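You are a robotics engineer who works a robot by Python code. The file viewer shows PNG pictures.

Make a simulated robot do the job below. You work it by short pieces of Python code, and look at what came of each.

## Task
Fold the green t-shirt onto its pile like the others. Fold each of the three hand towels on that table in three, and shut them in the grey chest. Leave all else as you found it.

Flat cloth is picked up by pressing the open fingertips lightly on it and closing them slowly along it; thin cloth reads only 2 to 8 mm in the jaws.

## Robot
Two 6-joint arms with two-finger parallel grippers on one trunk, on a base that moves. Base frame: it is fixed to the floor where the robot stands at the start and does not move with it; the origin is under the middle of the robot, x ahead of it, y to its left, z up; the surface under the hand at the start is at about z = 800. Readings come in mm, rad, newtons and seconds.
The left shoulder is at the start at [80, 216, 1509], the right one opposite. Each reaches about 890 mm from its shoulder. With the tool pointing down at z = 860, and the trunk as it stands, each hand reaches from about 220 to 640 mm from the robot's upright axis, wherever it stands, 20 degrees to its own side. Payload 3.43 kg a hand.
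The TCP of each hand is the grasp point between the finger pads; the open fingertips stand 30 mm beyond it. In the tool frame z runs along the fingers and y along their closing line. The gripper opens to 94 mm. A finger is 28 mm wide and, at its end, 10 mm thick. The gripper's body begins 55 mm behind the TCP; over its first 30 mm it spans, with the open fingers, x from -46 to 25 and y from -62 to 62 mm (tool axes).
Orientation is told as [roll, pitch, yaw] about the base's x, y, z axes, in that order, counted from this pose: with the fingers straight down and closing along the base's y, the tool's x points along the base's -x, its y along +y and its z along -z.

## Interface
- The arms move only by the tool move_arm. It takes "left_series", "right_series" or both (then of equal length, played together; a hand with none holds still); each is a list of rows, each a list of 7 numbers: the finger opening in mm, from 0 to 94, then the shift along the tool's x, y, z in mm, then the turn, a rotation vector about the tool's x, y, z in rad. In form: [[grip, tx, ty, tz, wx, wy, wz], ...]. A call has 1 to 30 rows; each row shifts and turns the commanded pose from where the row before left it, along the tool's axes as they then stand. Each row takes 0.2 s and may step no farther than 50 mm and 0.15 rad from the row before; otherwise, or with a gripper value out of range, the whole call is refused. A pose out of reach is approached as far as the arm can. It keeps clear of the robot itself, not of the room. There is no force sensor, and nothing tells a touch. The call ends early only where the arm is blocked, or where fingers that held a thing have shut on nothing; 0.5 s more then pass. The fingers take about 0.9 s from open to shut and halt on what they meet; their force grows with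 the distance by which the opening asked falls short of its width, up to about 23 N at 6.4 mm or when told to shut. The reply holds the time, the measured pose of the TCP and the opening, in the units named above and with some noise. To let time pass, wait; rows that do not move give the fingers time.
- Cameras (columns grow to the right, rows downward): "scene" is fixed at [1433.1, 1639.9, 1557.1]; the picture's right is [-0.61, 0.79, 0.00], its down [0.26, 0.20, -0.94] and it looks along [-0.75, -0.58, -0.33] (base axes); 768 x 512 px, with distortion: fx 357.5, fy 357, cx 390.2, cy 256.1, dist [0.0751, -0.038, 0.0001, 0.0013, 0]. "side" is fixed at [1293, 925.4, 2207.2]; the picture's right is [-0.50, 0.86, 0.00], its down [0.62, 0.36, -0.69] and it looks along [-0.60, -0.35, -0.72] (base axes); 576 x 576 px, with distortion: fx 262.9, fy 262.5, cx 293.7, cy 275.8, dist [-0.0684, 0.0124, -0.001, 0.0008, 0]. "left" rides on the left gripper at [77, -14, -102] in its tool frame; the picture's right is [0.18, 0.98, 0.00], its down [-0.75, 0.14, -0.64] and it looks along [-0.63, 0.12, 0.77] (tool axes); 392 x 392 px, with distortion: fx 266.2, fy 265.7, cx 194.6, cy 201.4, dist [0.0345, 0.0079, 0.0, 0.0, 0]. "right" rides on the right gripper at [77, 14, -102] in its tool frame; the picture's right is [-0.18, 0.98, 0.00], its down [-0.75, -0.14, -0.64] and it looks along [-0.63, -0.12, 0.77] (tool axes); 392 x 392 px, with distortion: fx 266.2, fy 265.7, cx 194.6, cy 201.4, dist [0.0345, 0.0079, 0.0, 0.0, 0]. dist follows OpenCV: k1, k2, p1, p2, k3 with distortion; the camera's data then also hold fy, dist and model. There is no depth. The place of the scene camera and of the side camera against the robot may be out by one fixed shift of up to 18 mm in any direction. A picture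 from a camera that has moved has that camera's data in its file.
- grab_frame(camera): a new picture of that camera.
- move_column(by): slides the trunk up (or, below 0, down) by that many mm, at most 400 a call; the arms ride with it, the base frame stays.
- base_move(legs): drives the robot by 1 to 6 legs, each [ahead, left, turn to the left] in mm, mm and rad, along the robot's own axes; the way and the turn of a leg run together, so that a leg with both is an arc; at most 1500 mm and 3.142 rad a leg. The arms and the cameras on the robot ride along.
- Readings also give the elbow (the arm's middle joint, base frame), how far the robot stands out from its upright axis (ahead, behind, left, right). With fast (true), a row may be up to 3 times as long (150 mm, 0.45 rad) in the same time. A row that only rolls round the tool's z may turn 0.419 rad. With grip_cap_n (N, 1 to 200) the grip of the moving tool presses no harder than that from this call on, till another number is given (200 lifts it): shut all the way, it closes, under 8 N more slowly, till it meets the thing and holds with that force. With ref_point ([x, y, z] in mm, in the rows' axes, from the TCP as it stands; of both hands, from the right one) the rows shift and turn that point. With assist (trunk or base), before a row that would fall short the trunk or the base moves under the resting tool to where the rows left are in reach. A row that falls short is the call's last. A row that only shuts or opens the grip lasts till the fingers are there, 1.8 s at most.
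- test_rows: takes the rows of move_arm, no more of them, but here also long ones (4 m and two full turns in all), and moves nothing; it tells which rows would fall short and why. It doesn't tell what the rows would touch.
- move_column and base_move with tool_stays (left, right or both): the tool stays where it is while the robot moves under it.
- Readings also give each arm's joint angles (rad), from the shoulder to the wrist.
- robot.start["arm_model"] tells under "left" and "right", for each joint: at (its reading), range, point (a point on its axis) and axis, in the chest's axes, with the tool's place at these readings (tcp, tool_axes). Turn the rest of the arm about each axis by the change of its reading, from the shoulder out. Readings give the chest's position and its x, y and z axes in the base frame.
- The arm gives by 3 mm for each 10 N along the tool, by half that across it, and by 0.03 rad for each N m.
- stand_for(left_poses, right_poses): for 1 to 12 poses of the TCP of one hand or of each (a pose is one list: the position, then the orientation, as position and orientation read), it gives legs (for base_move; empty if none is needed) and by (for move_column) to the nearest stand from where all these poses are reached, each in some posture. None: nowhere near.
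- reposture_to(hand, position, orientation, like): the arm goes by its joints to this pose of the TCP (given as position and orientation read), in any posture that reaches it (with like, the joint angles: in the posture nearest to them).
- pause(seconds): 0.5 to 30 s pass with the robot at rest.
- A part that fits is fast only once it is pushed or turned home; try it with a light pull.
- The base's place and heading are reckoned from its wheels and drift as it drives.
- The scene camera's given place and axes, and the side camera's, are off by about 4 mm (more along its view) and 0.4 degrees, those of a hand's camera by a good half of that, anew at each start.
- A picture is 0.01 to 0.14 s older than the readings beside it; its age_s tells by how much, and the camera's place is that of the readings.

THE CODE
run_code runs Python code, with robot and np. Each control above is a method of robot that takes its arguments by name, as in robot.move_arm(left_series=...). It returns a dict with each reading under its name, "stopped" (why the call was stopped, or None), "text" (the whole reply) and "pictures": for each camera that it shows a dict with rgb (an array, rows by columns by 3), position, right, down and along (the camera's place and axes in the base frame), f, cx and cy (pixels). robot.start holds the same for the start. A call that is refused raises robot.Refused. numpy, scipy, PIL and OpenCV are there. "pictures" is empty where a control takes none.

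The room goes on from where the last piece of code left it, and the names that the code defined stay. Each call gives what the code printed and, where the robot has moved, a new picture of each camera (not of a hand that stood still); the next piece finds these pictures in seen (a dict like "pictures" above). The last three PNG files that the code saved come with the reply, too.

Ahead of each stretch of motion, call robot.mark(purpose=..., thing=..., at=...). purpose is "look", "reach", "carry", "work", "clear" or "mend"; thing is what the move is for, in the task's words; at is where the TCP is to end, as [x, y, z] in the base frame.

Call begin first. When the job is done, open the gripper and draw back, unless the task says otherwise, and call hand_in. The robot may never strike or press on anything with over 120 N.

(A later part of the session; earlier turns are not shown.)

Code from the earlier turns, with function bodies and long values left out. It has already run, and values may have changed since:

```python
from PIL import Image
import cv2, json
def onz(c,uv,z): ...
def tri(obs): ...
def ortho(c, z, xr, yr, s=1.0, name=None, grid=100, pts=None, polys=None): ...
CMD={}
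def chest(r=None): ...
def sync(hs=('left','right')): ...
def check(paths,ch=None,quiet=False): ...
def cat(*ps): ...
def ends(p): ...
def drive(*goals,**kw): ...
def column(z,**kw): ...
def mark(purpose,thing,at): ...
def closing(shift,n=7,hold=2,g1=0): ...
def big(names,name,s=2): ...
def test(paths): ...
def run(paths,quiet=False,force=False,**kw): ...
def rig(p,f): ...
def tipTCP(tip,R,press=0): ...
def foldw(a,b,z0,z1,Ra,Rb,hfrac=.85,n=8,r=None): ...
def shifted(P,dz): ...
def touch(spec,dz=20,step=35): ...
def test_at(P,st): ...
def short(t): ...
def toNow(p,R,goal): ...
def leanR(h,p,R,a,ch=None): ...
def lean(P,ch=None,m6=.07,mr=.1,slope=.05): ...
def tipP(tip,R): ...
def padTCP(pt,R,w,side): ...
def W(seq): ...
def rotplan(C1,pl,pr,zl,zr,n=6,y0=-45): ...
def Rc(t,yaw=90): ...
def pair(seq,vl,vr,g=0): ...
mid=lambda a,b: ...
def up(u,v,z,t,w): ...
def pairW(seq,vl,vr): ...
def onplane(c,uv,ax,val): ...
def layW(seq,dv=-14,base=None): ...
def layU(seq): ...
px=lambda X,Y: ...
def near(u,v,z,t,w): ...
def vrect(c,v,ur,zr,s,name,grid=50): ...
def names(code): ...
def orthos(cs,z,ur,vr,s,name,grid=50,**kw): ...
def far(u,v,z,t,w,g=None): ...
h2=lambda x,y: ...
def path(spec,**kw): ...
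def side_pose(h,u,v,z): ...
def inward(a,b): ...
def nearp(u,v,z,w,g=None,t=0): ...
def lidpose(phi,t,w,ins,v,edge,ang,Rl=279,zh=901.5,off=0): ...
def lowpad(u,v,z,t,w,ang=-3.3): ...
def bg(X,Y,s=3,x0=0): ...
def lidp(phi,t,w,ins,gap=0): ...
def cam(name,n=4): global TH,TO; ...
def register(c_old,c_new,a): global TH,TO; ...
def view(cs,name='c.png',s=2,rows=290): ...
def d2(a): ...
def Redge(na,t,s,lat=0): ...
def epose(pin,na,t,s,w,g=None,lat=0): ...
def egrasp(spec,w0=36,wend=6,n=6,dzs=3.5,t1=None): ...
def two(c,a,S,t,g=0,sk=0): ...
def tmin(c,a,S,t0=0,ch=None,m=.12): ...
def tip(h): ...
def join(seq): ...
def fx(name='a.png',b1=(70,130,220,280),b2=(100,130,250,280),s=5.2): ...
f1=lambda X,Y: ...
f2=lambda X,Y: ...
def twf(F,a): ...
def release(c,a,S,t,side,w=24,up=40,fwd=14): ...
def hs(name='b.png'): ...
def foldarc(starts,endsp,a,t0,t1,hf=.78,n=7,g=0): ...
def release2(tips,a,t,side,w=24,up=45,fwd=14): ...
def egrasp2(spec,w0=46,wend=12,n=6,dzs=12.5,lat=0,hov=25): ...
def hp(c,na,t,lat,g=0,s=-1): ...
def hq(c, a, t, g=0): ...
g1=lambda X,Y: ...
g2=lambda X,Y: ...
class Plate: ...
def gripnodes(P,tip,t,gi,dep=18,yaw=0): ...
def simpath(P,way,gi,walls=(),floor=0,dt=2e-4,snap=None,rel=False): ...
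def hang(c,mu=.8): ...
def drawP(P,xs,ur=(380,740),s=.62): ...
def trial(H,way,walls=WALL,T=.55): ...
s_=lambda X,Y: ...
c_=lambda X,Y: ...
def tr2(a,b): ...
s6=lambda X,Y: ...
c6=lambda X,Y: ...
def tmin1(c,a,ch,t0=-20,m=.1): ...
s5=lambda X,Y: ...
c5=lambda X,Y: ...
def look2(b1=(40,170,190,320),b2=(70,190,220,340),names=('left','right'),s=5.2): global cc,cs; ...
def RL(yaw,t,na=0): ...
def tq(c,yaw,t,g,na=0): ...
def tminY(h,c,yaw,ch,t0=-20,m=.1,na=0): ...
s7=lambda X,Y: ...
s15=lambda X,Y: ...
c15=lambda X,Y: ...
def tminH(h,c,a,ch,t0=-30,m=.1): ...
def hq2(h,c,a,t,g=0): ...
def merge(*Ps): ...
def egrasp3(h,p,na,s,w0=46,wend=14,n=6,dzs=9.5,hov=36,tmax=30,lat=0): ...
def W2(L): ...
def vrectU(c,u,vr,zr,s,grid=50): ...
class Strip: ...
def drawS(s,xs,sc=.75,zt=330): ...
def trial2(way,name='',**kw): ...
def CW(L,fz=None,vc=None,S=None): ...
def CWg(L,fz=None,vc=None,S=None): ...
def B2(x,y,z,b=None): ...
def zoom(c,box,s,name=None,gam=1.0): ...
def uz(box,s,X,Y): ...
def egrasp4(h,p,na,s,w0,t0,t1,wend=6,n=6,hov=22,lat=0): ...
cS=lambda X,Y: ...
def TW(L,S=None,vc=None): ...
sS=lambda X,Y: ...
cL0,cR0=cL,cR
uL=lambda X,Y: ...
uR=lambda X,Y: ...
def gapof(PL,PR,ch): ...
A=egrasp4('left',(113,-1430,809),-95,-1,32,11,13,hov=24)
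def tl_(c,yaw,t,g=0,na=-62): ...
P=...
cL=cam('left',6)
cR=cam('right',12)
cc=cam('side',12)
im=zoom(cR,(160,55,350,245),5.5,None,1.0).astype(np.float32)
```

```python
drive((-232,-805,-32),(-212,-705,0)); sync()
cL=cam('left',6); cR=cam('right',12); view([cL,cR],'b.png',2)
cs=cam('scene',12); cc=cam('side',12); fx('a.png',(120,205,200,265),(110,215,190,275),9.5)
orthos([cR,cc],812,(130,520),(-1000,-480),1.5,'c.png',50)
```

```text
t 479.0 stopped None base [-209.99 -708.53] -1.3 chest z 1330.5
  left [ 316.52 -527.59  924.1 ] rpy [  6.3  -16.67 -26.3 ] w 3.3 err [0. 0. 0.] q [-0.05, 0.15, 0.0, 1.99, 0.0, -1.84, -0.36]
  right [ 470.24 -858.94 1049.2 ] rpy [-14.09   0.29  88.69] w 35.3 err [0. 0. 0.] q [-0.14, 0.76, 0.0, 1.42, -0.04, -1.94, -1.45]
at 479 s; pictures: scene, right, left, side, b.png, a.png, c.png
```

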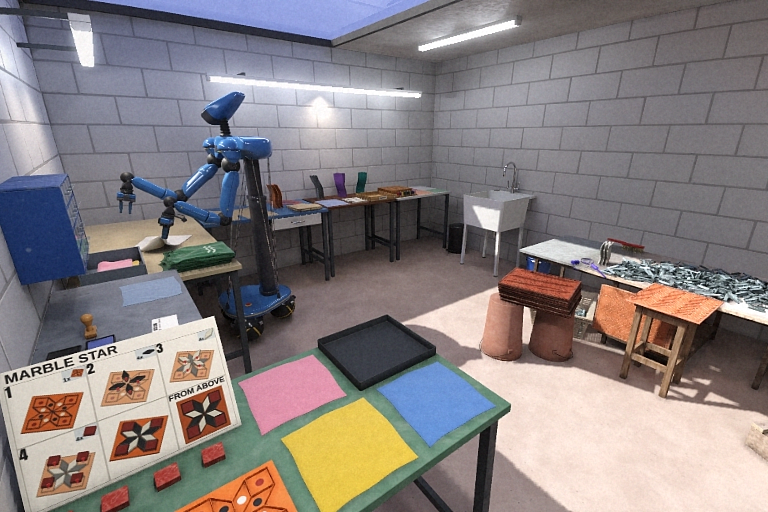

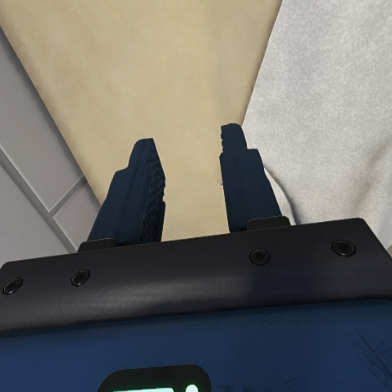

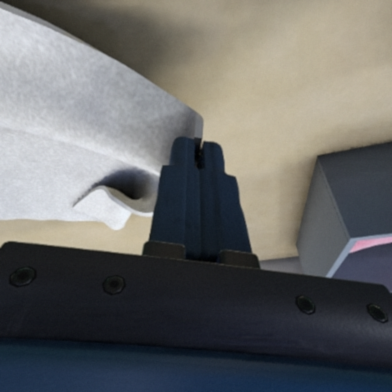

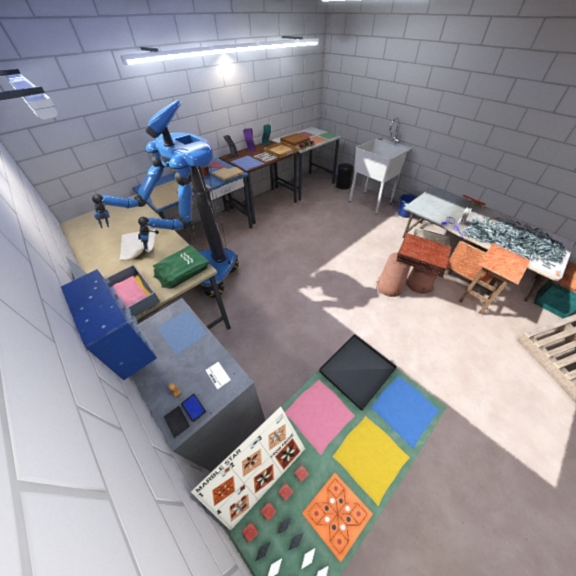

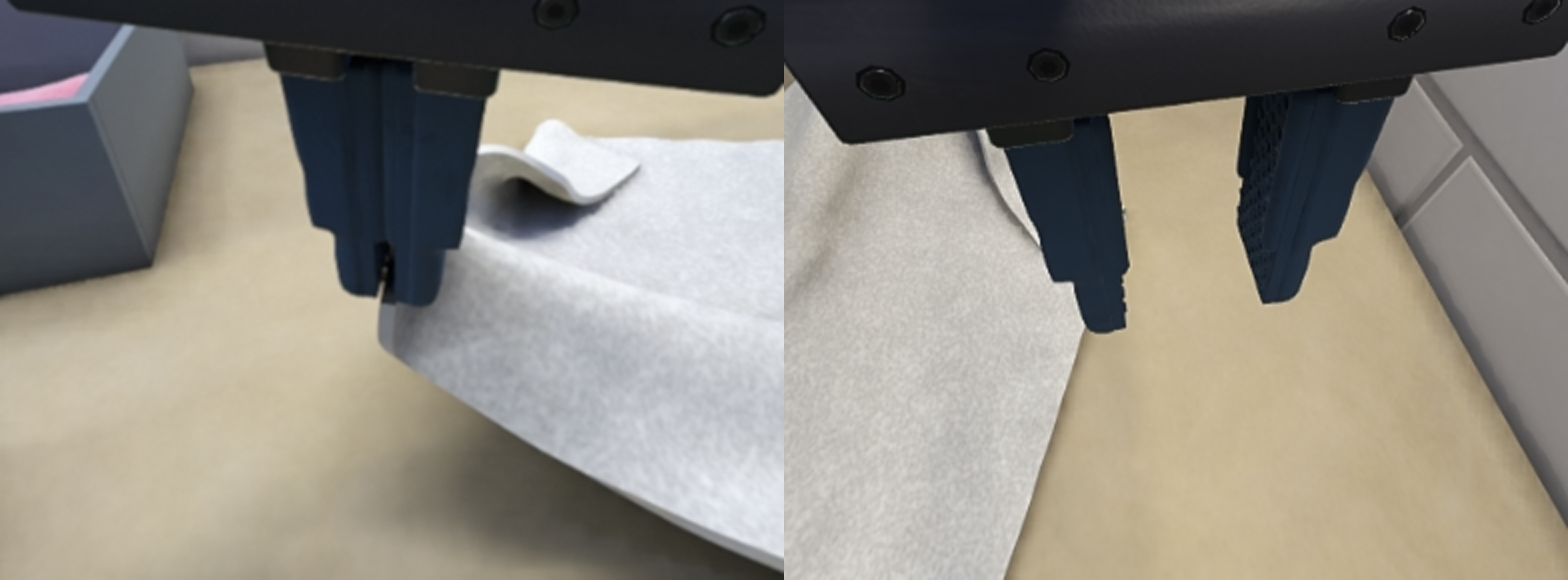

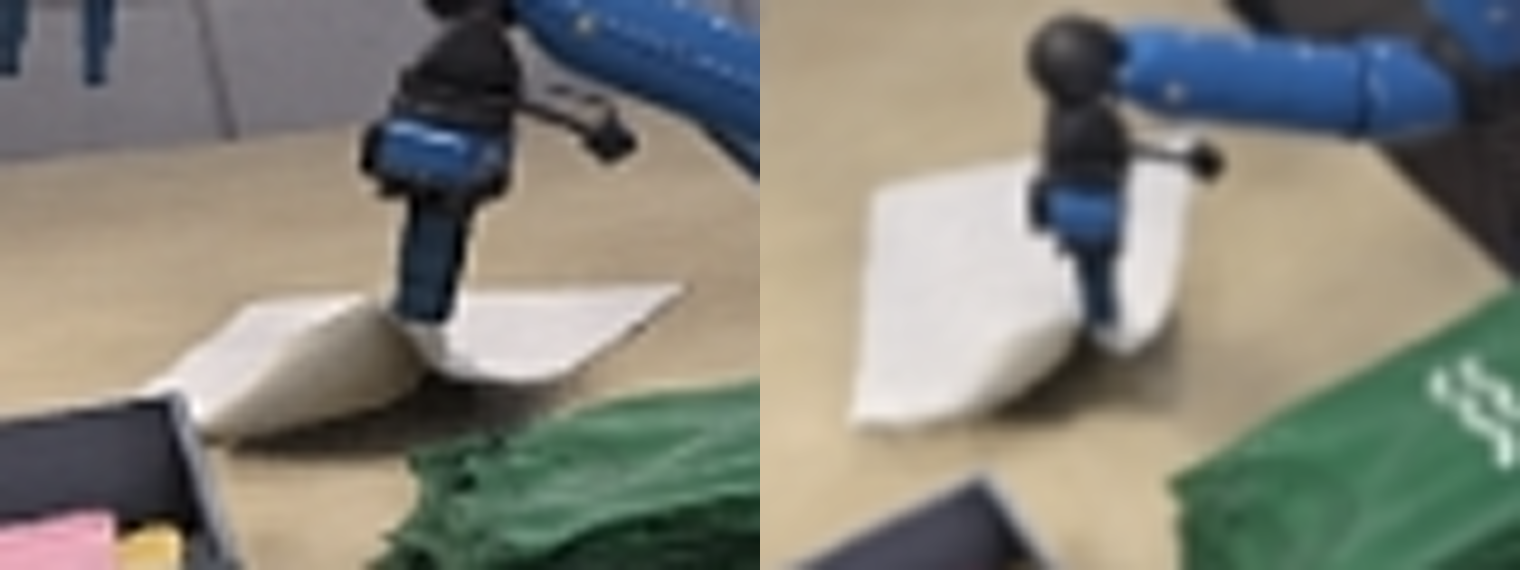

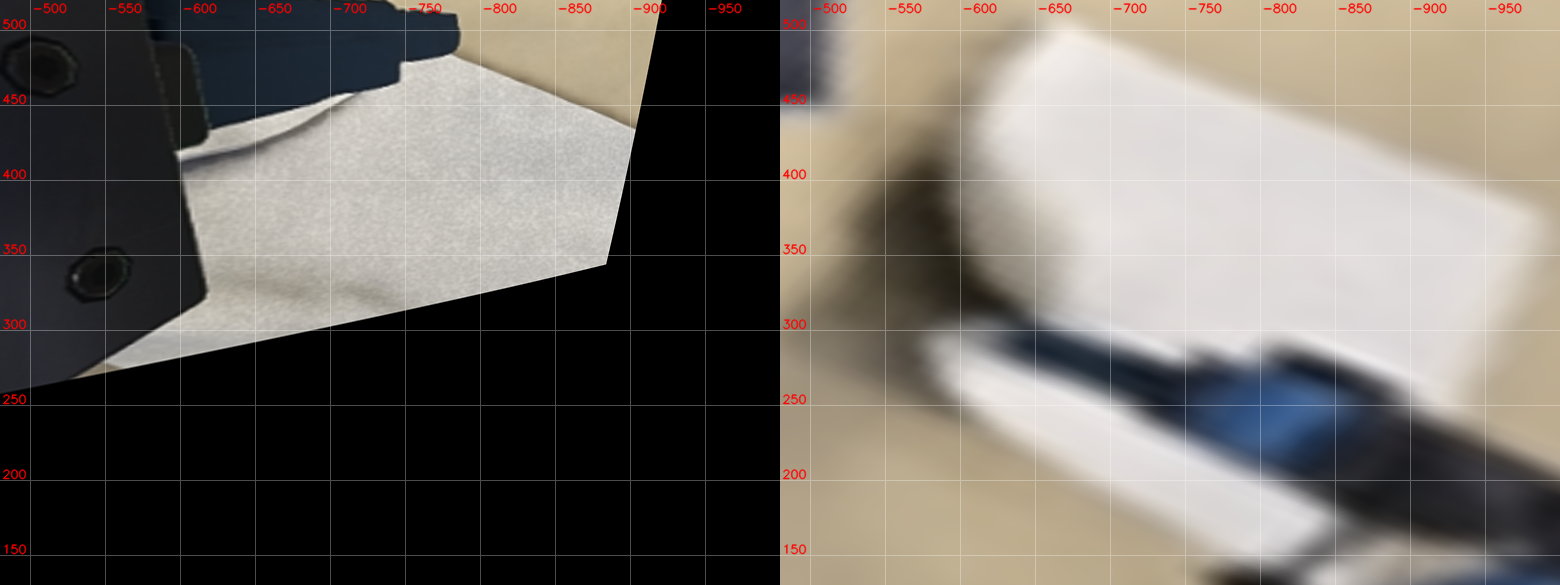

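```python
cL1,cR1=cL,cR
for n_,px_ in (('B',(640,165)),('low',(582,203)),('foldend',(552,122))):
    print(n_,[onz(cL,bg(*px_,2),z).round() for z in (808,816)])
print([onz(cR,bg(X,Y,2,784),812).round() for X,Y in ((1038,243),(1010,212),(985,170),(977,135))])
mark('reach','white hand towel',(465,-690,838))
print(tminH('right',(465,-690,808),28,chest(),m=.08))
P=path({'right':[hq2('right',(468,-760,945),14,12,34),hq2('right',(455,-700,872),28,12,32)]},step=32); check(P); run(P)
cR=cam('right',12); cL=cam('left',12); view([cL,cR],'b.png',2)
ortho(cR,810,(380,560),(-790,-590),4,'a.png',25)
```

```text
B [array([[ 465., -726.,  808.]]), array([[ 454., -716.,  816.]])]
low [array([[ 439., -669.,  808.]]), array([[ 429., -662.,  816.]])]
foldend [array([[ 539., -703.,  808.]]), array([[ 525., -695.,  816.]])]
[array([[ 457., -714.,  812.]]), array([[ 438., -685.,  812.]]), array([[ 420., -644.,  812.]]), array([[ 413., -605.,  812.]])]
8
right 8 rows {'q6': (0.08, 0)} elbow z 1078
t 481.5 stopped None base [-210.06 -708.66] -1.3 chest z 1330.5
  left [ 316.7  -528.79  924.2 ] rpy [  6.42 -16.62 -26.42] w 3.3 err [ 0.17 -1.2   0.1 ] q [-0.05, 0.15, 0.0, 1.99, 0.0, -1.84, -0.36]
  right [ 449.62 -703.87  901.2 ] rpy [-12.09  -0.11 118.08] w 32.3 err [ 0.12 -0.94 -0.14] q [-0.38, 0.7, 0.0, 1.06, 0.03, -1.55, -1.7]
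at 482 s; pictures: scene, right, side, b.png, a.png
```

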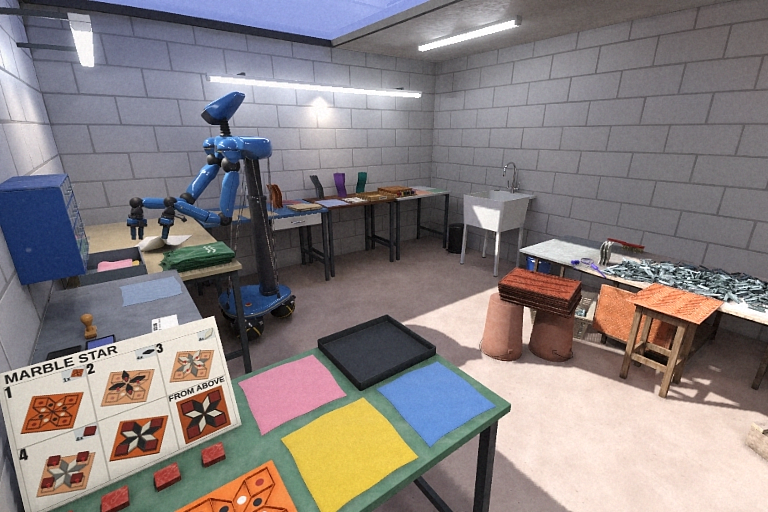

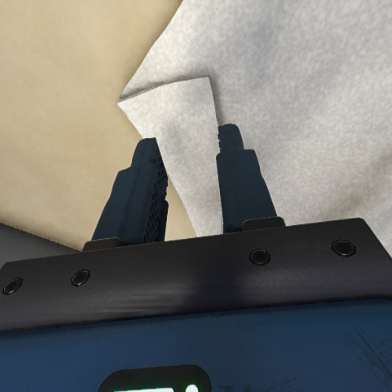

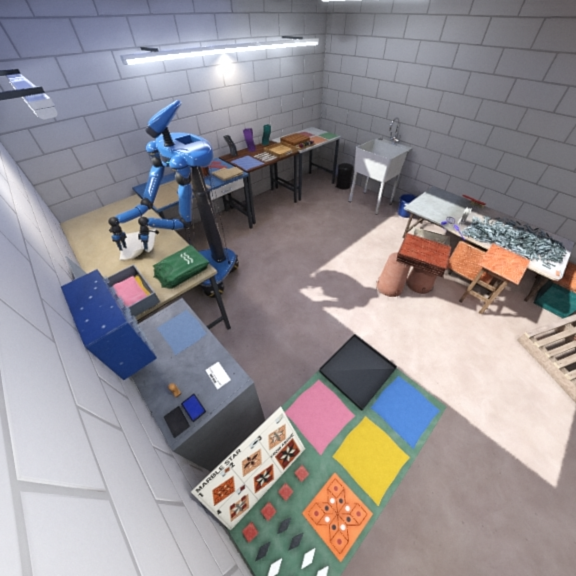

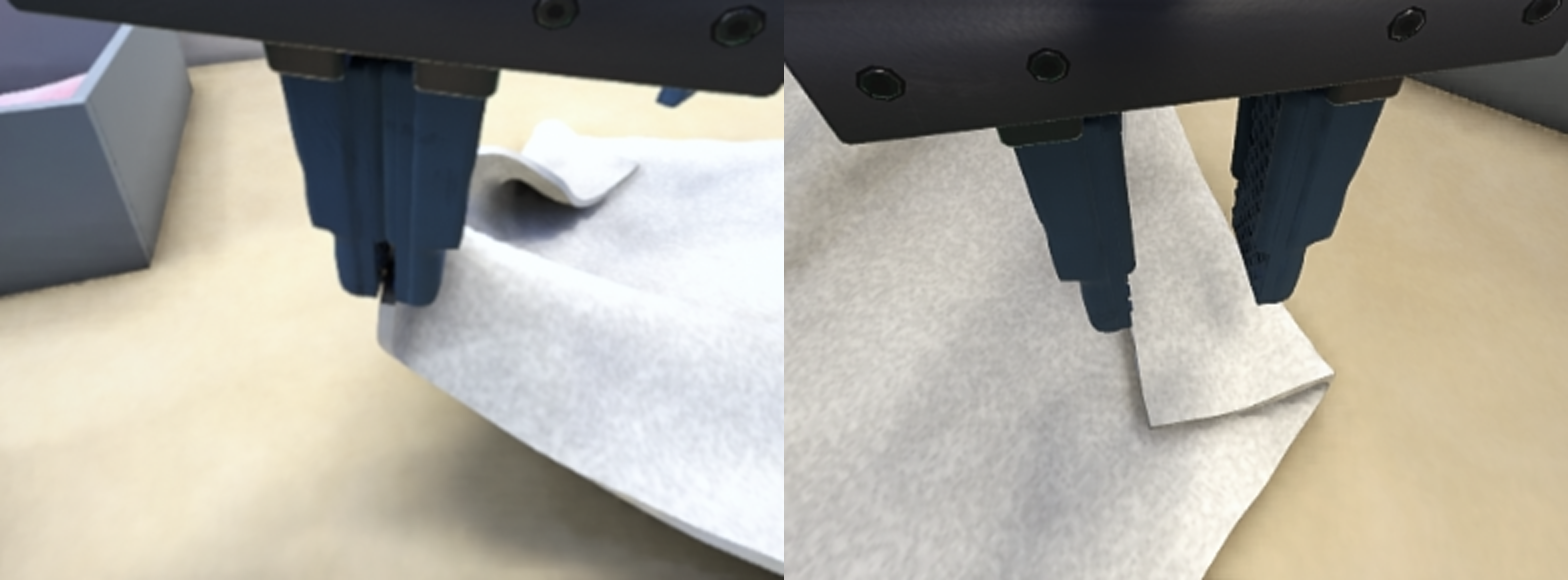

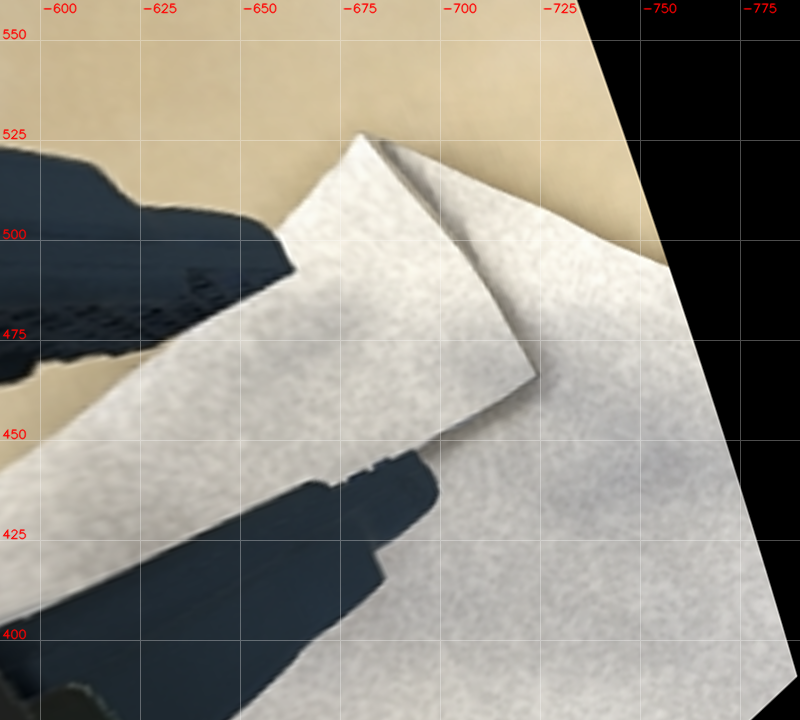

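```python
sync()
B=egrasp4('right',(471,-696,807.6),30,-1,27,7.5,11,hov=22)
P=cat(*B); check(P); run(P)
tr_=CMD['right'][0]+30*CMD['right'][1][:,2]
P=path({'right':[hq2('right',tr_+[-3,-2,22],29,11),hq2('right',tr_+[-8,-12,62],26,12)]},step=20); run(P)
cR=cam('right',6); cL=cam('left',6); view([cL,cR],'b.png',2)
```

```text
right 14 rows {'reach': (0.14, 5)} elbow z 1089
t 484.4 stopped None base [-210.06 -708.66] -1.3 chest z 1330.6
  left [ 316.06 -528.79  924.5 ] rpy [  6.42 -16.67 -26.42] w 3.3 err [-0.63  0.01  0.3 ] q [-0.05, 0.15, 0.0, 1.99, 0.0, -1.83, -0.36]
  right [ 463.79 -700.92  839.8 ] rpy [-11.17   0.   119.8 ] w 4.0 err [ 0.3  -0.59  3.32] q [-0.37, 0.8, 0.0, 0.68, 0.04, -1.29, -1.75]
t 485.9 stopped None base [-210.06 -708.66] -1.3 chest z 1330.5
  left [ 316.67 -528.7   924.3 ] rpy [  6.3  -16.62 -26.42] w 3.3 err [-0.03  0.1   0.1 ] q [-0.05, 0.15, 0.0, 1.99, 0.0, -1.84, -0.36]
  right [ 454.12 -712.72  898.7 ] rpy [-11.8   -0.17 115.79] w 3.6 err [-0.72 -0.51  0.33] q [-0.36, 0.71, 0.0, 1.04, 0.03, -1.54, -1.68]
at 486 s; pictures: scene, right, side, b.png
```

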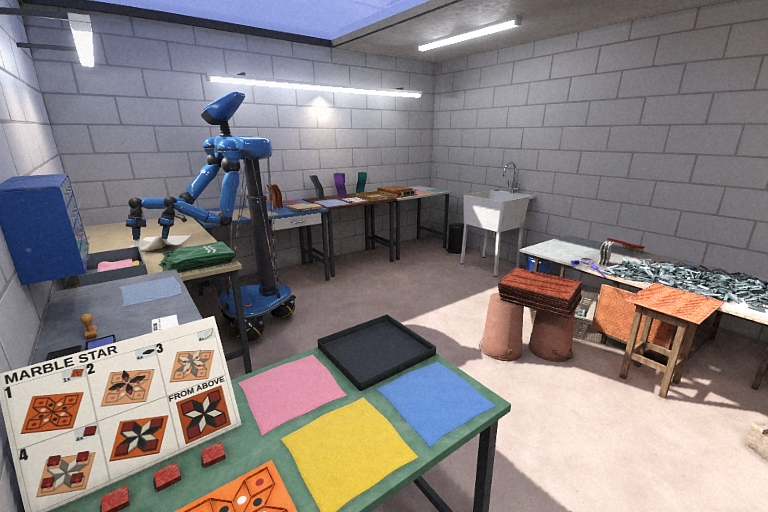

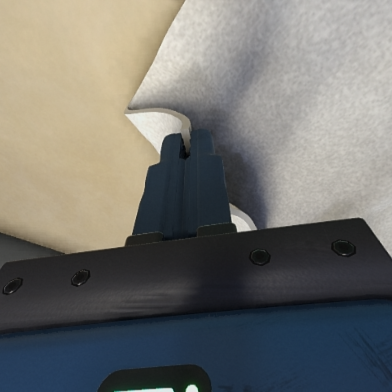

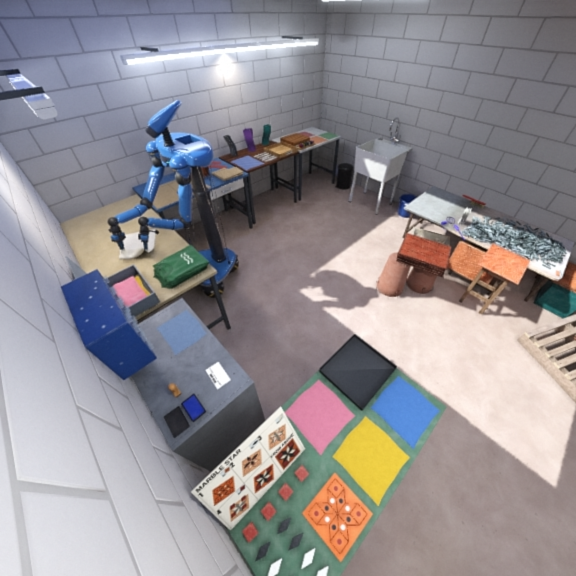

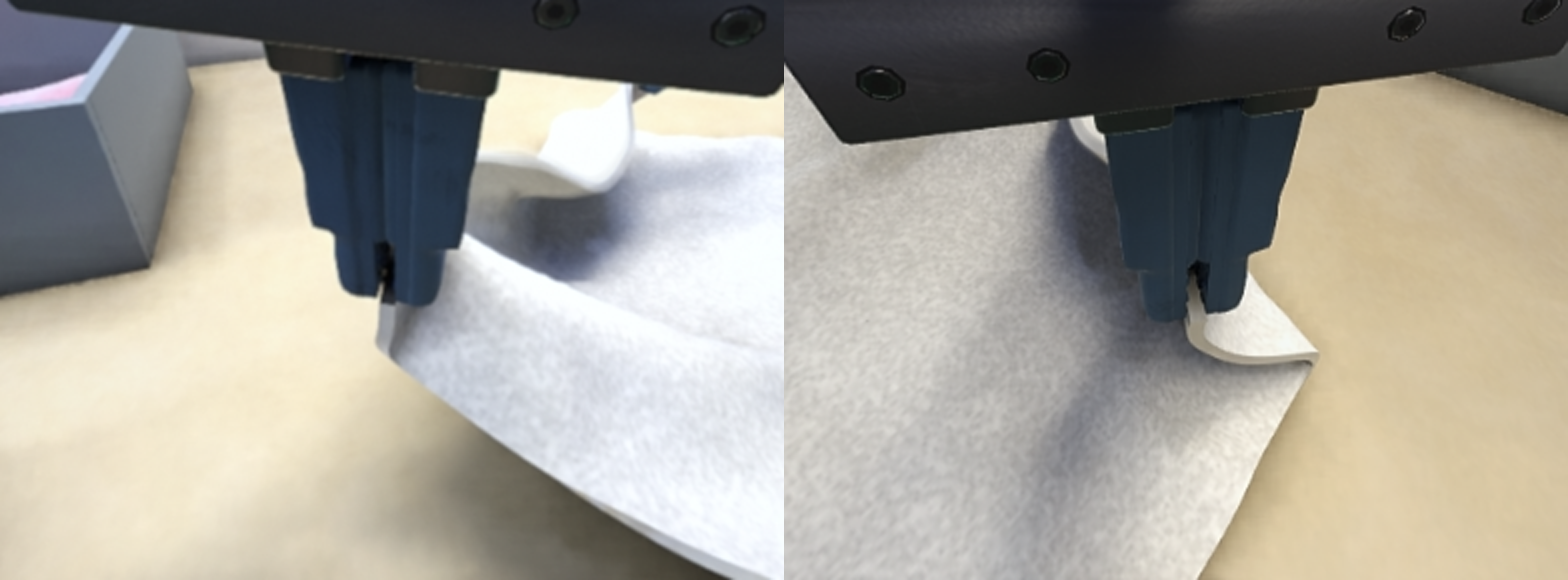

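```python
mark('work','white hand towel',(98,-705,846))
VL=-705
L=[((415,-648,955),28,234,None),((460,-685,1055),14,243,None),((505,VL,1185),0,249,None)]
L=[(c,a,S,max(tmin(c,a,S,m=.14),10)) for c,a,S,_ in L]; print([l[3] for l in L])
P=path(W2(L),step=34,rstep=.13); check(P); run(P,quiet=True)
column(1420); sync()
look2((85,120,225,270),(65,150,205,300),s=5.2)
```

```text
[np.float64(30.0), np.float64(36.0), np.float64(44.0)]
left 15 rows {'q6': (0.15, 12)} elbow z 978
right 15 rows {'q6': (0.18, 14)} elbow z 1038
arm gap 228 at 5
t 491.2 stopped None base [-210.06 -708.66] -1.3 chest z 1420.0
  left [ 483.88 -579.99 1295.3 ] rpy [ 43.77  -0.11 -89.73] w 3.3 err [0. 0. 0.] q [-0.16, 0.78, 0.0, 1.84, -0.14, -1.86, -1.47]
  right [ 483.68 -829.67 1295.4 ] rpy [-43.89   0.17  90.01] w 3.6 err [0. 0. 0.] q [-0.22, 0.8, 0.0, 1.79, -0.14, -1.83, -1.47]
at 492 s; pictures: scene, right, left, side, a.png, b.png
```

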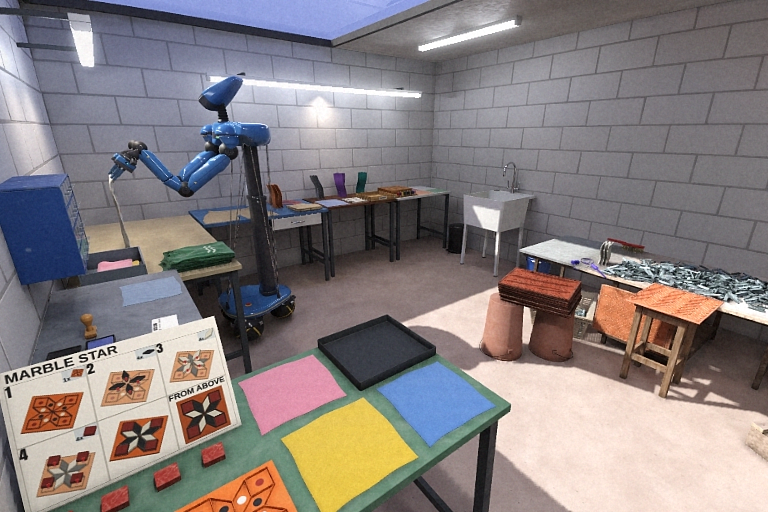

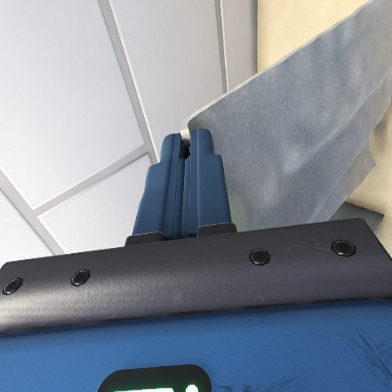

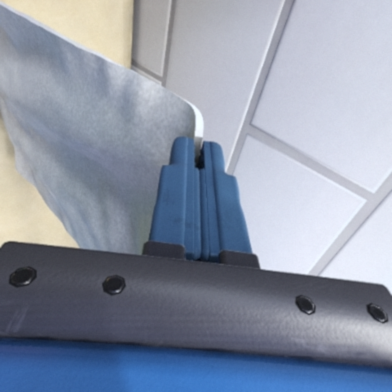

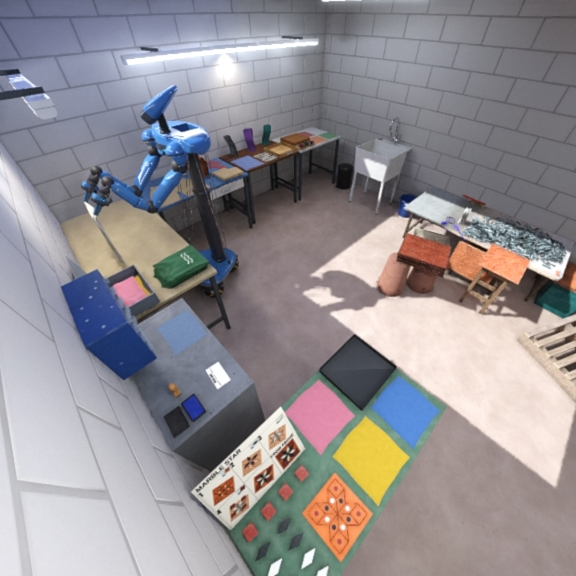

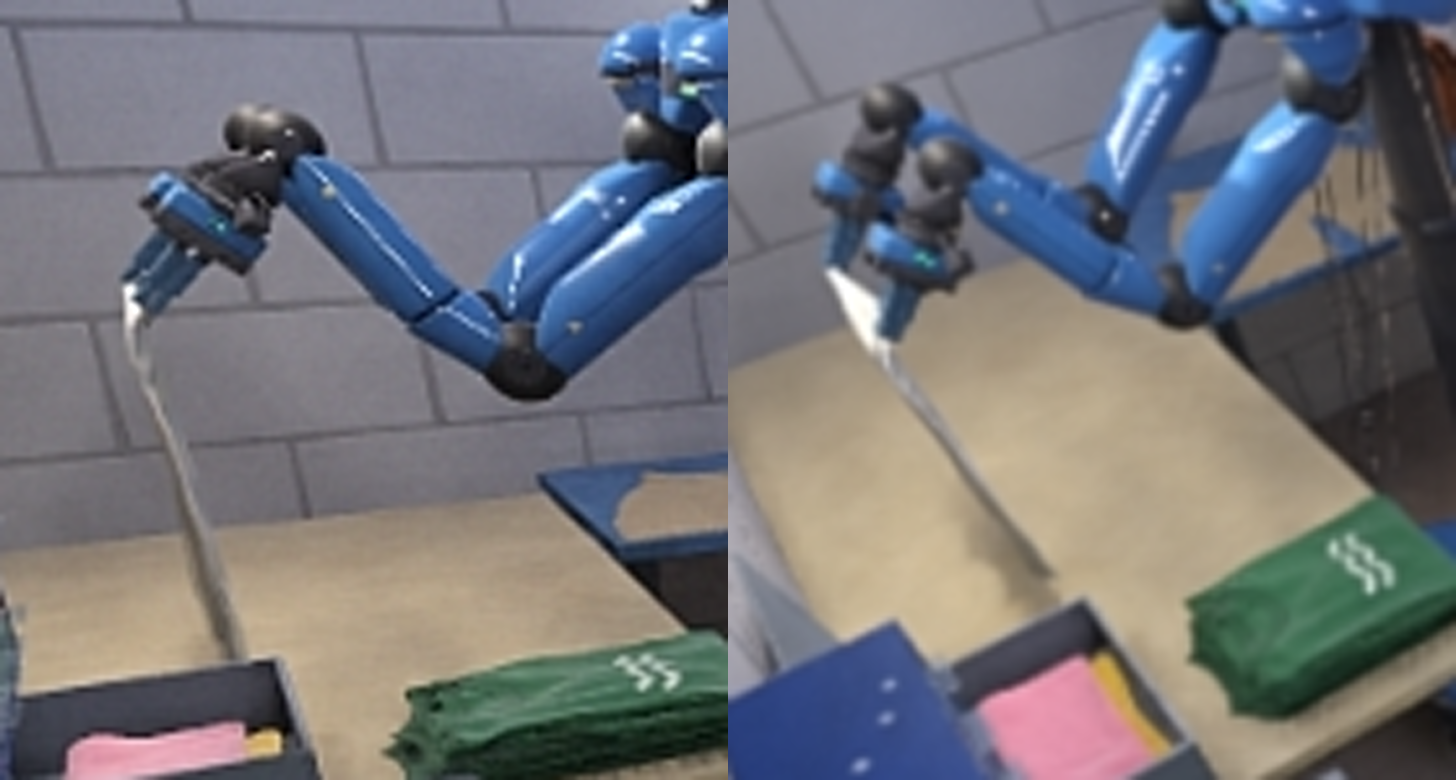

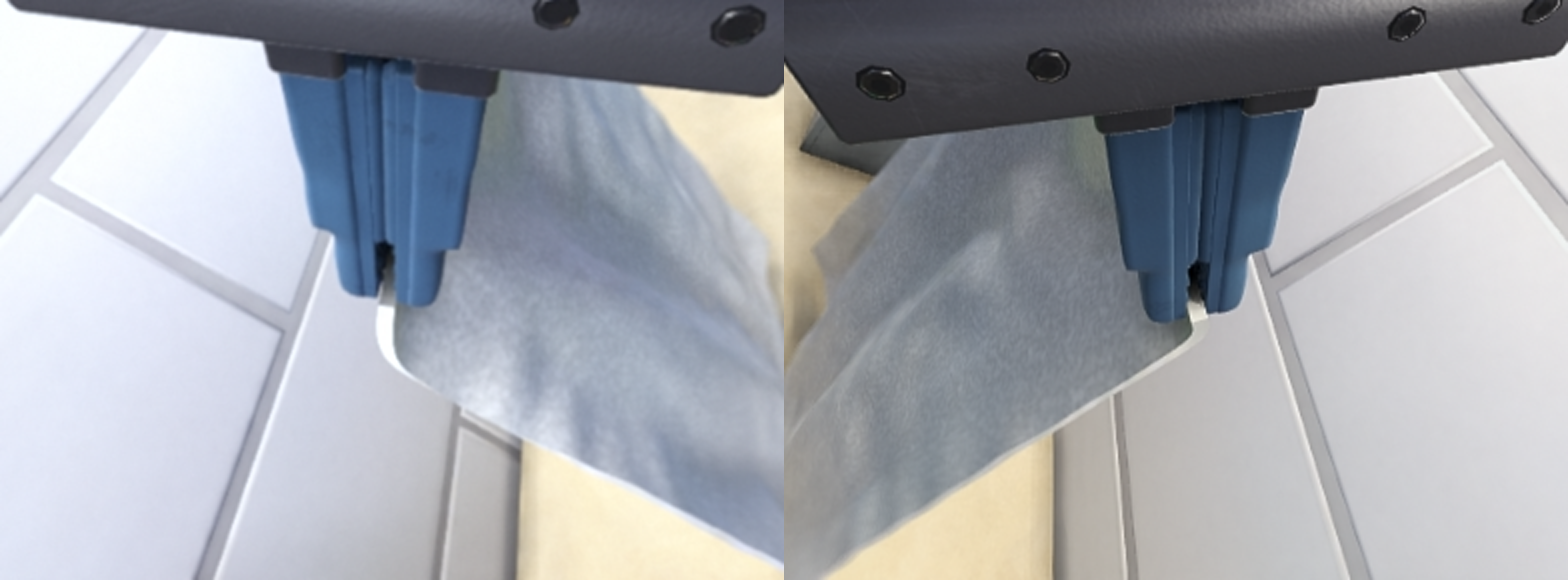

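```python
S_=260
P=path(TW([(535,462,38),(540,446,33),(515,418,33),(400,303,31),(280,187,24),(180,93,20),(125,42,20),(98,18,22)]),step=34,rstep=.12); check(P); run(P)
cc=cam('side',12); cs=cam('scene',12); orthos([cs,cc],803,(20,600),(-920,-500),1.4,'a.png',50)
cR=cam('right',6); cL=cam('left',6); view([cL,cR],'b.png',2)
```

```text
left 21 rows {'q6': (0.11, 4)} elbow z 1056
right 21 rows {'q6': (0.14, 5)} elbow z 1056
arm gap 256 at 0
t 499.3 stopped None base [-210.06 -708.66] -1.3 chest z 1420.0
  left [  88.83 -573.28  844.5 ] rpy [ 22.17   0.11 -90.02] w 3.3 err [ 2.07  1.72 -1.32] q [-0.51, -0.55, 0.0, 2.06, -0.21, -1.18, -0.99]
  right [  87.96 -833.67  846.2 ] rpy [-22.     0.11  89.78] w 3.6 err [1.2  1.33 0.38] q [-0.59, -0.51, 0.0, 2.04, -0.22, -1.21, -0.96]
at 499 s; pictures: scene, right, left, side, a.png, b.png
```

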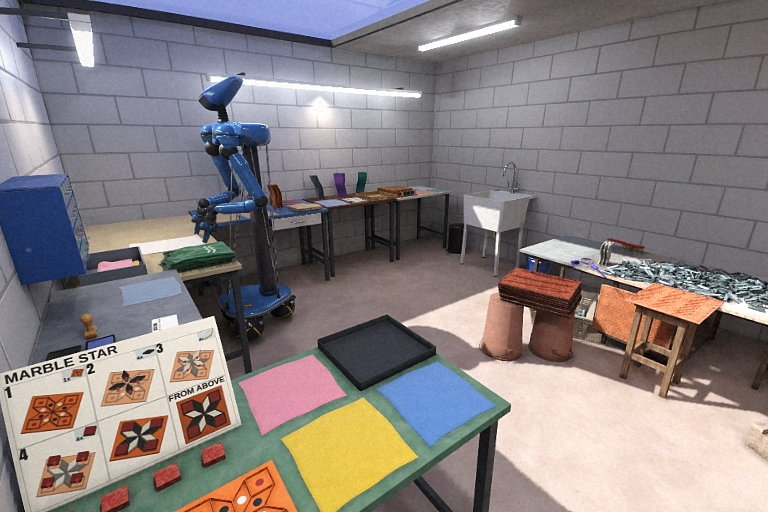

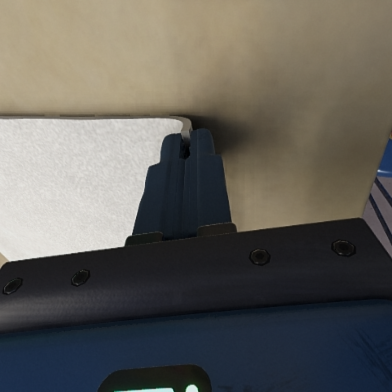

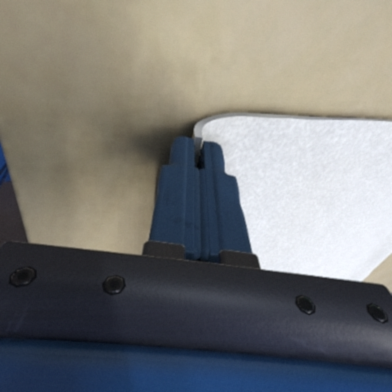

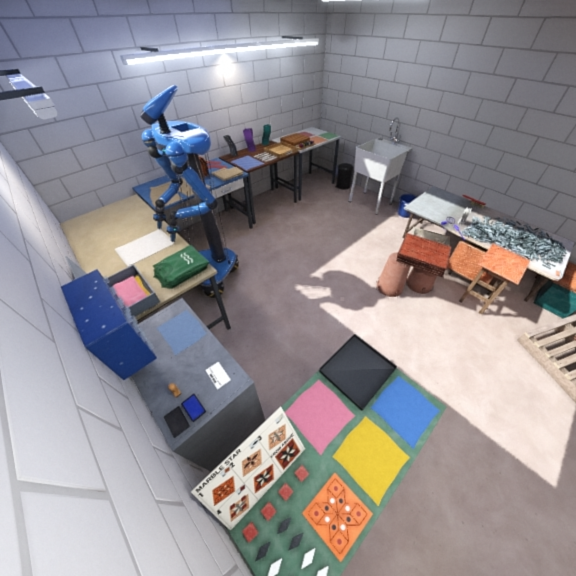

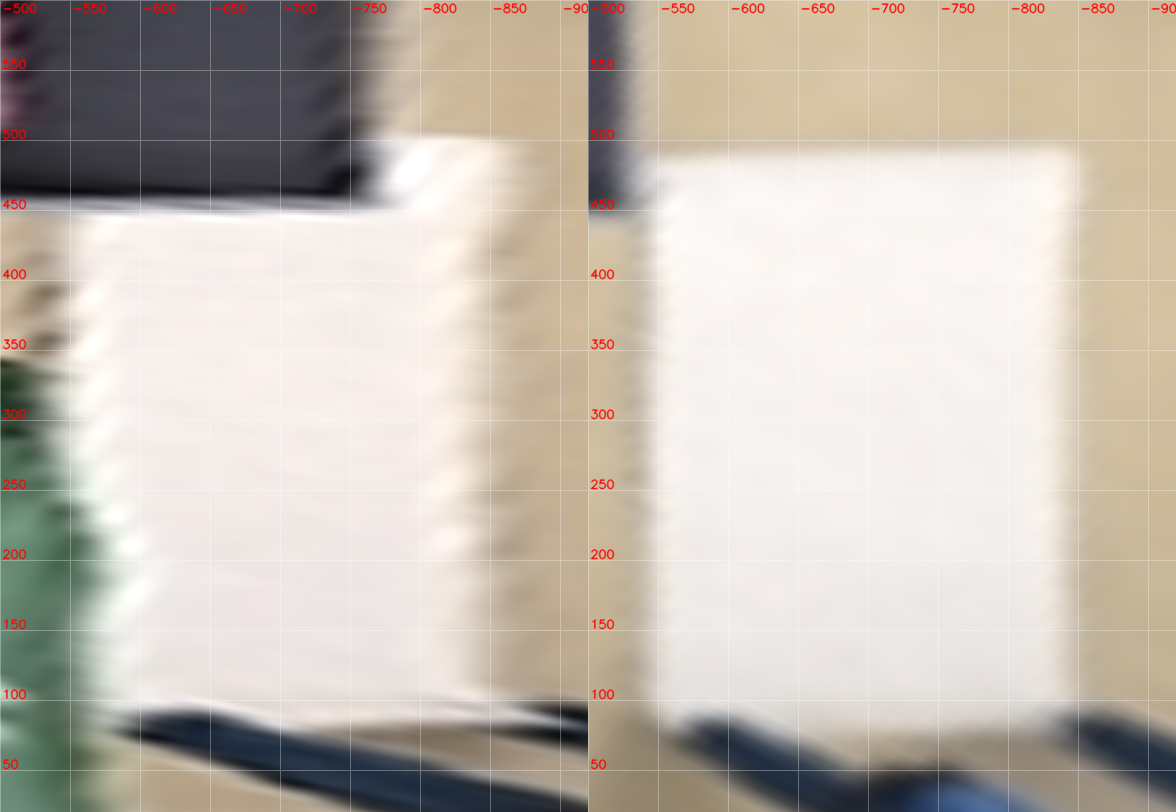

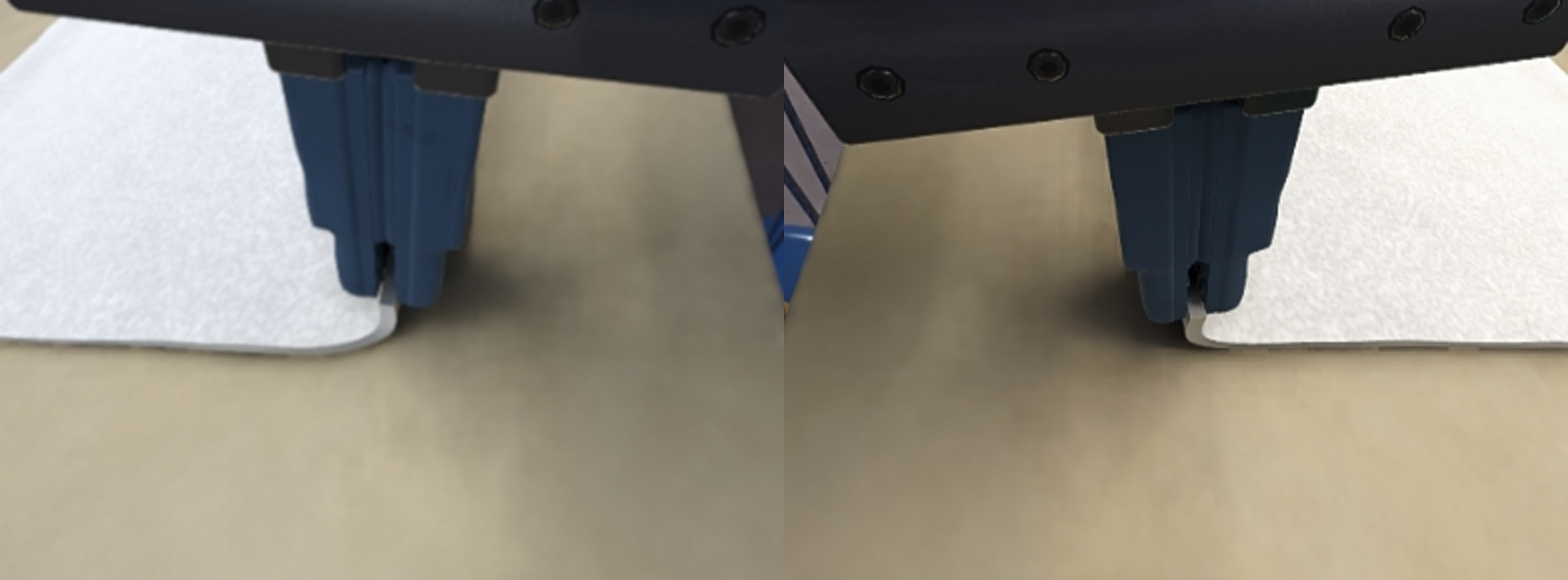

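```python
mark('reach','white hand towel',(226,-704,833))
O=release((98,VL,818),0,260,22,-1,w=24,up=32,fwd=10)
Pm=path(TW([(150,72,2,38),(215,55,0,40)],S=215,vc=-704),starts=ends(O),step=34)
P=cat(O,Pm); check(P); run(P)
cL=cam('left',6); cR=cam('right',6); orthos([cL,cR],803,(40,420),(-900,-510),1.9,'c.png',50)
cs=cam('scene',12); cc=cam('side',12); orthos([cs,cc],803,(20,600),(-920,-500),1.4,'a.png',50)
```

```text
left 11 rows {'q6': (0.19, 8)} elbow z 1056
right 11 rows {'q6': (0.19, 8)} elbow z 1056
arm gap 215 at 8
t 502.3 stopped None base [-210.15 -708.69] -1.3 chest z 1420.1
  left [ 216.6  -595.38  885.2 ] rpy [  0.29  -0.11 -90.19] w 40.3 err [1.6  1.12 0.2 ] q [-0.26, -0.0, 0.0, 1.79, 0.0, -1.78, -1.28]
  right [ 215.58 -810.26  886.1 ] rpy [-0.23 -0.11 89.78] w 40.6 err [0.58 1.24 1.1 ] q [-0.34, 0.04, 0.0, 1.75, 0.0, -1.78, -1.25]
at 502 s; pictures: scene, right, left, side, c.png, a.png
```

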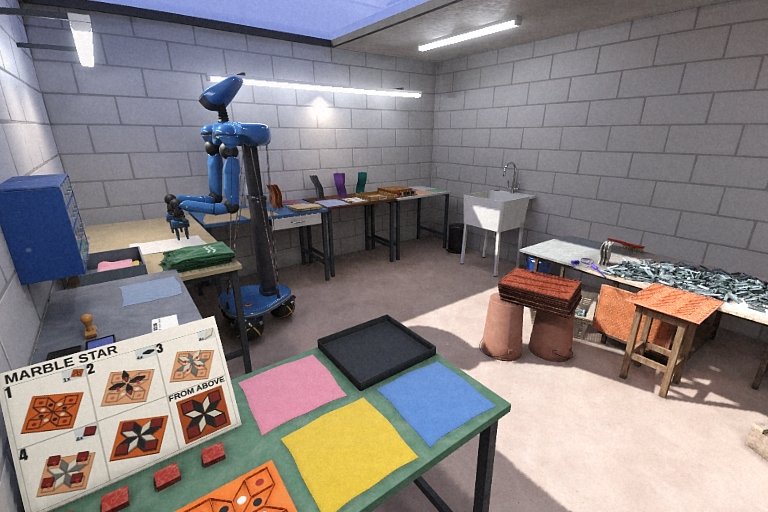

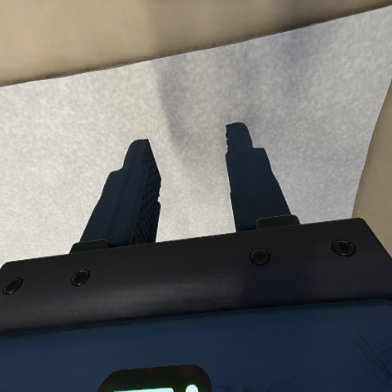

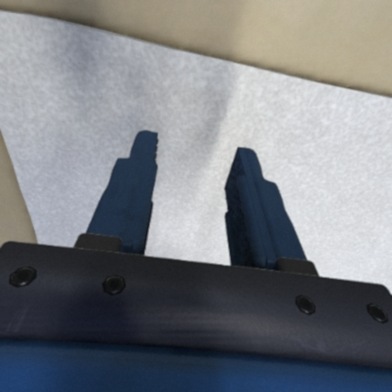

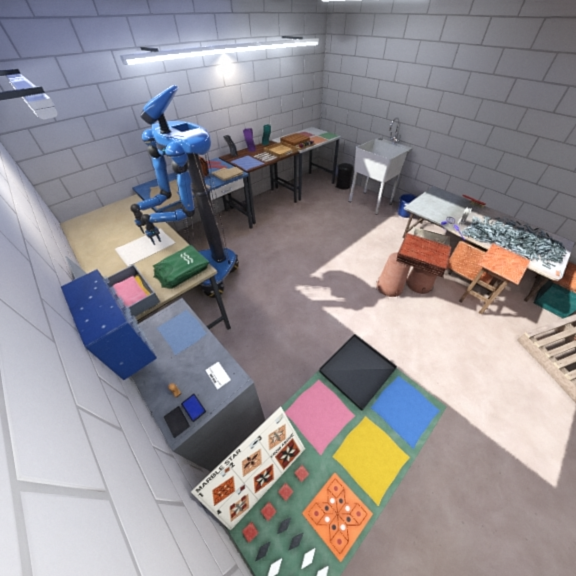

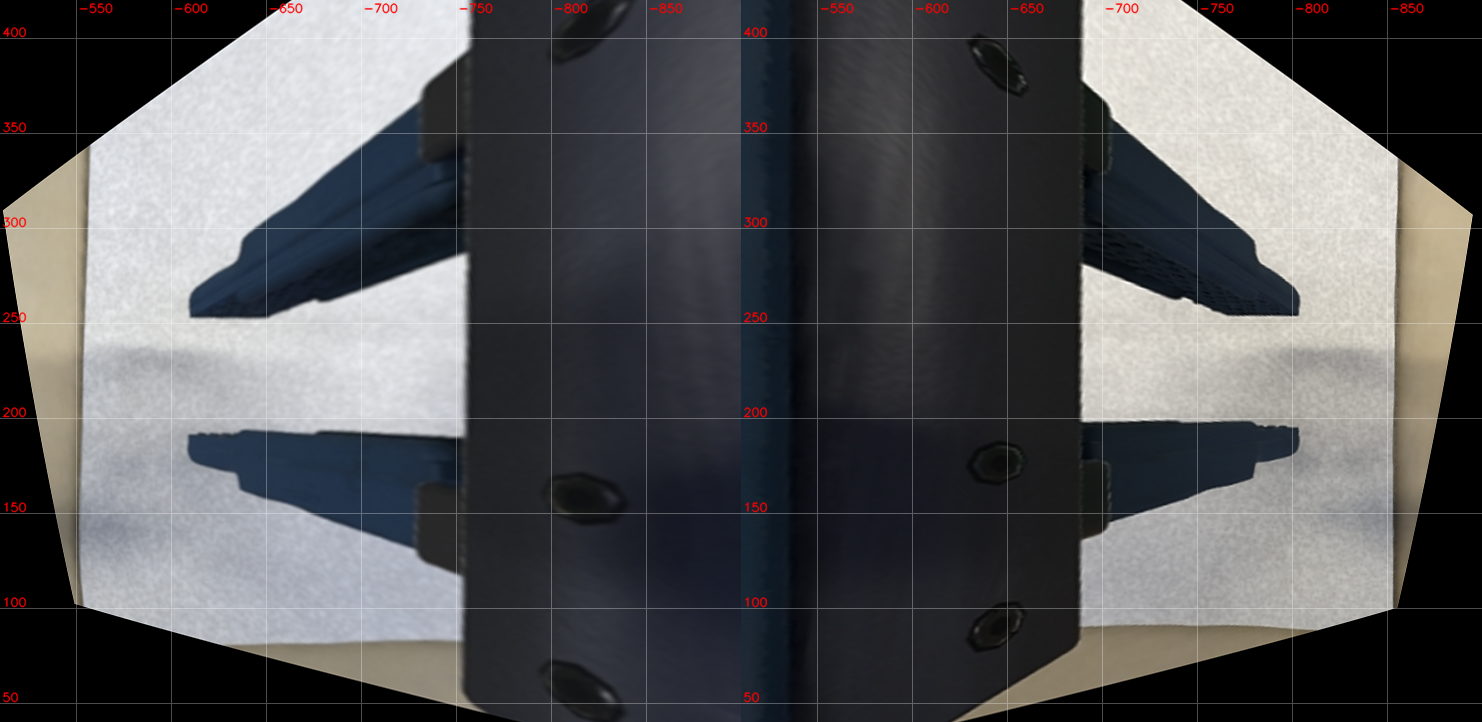

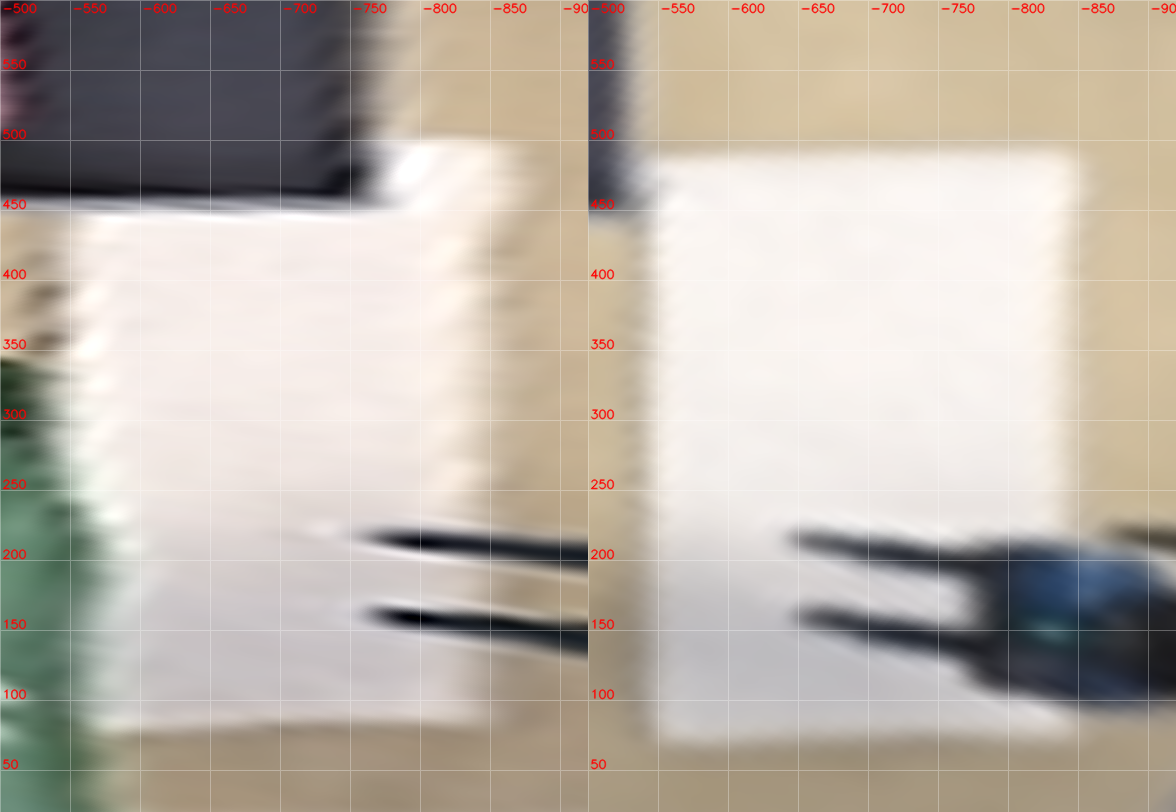

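```python
cS=lambda X,Y:(65+(X-728+.5)/5.2-.5,150+(Y+.5)/5.2-.5)
for n_,top,bot,v in (('pink',(895,335),(1040,587),-530),('white',(885,350),(1055,578),-548)):
    a_,b_=onplane(cc,cS(*top),1,v)[0],onplane(cc,cS(*bot),1,v)[0]; print(n_,a_,b_,np.linalg.norm(a_-b_))
cs=cam('scene',30); cc=cam('side',30); fx('a.png',(122,230,162,256),(108,232,148,268),20) if False else None
Image.fromarray(cv2.resize(cs['rgb'][232:256,122:166],None,fx=24,fy=24,interpolation=cv2.INTER_CUBIC)).save('a.png')
Image.fromarray(cv2.resize(cc['rgb'][236:270,108:152],None,fx=24,fy=24,interpolation=cv2.INTER_CUBIC)).save('b.png')
```

```text
pink [ 483.   -530.   1287.03] [ 491.43 -530.    851.49] 435.6167676171035
white [ 501.54 -548.   1264.99] [ 466.53 -548.    841.68] 424.7565263460226
at 502 s; pictures: a.png, b.png
```

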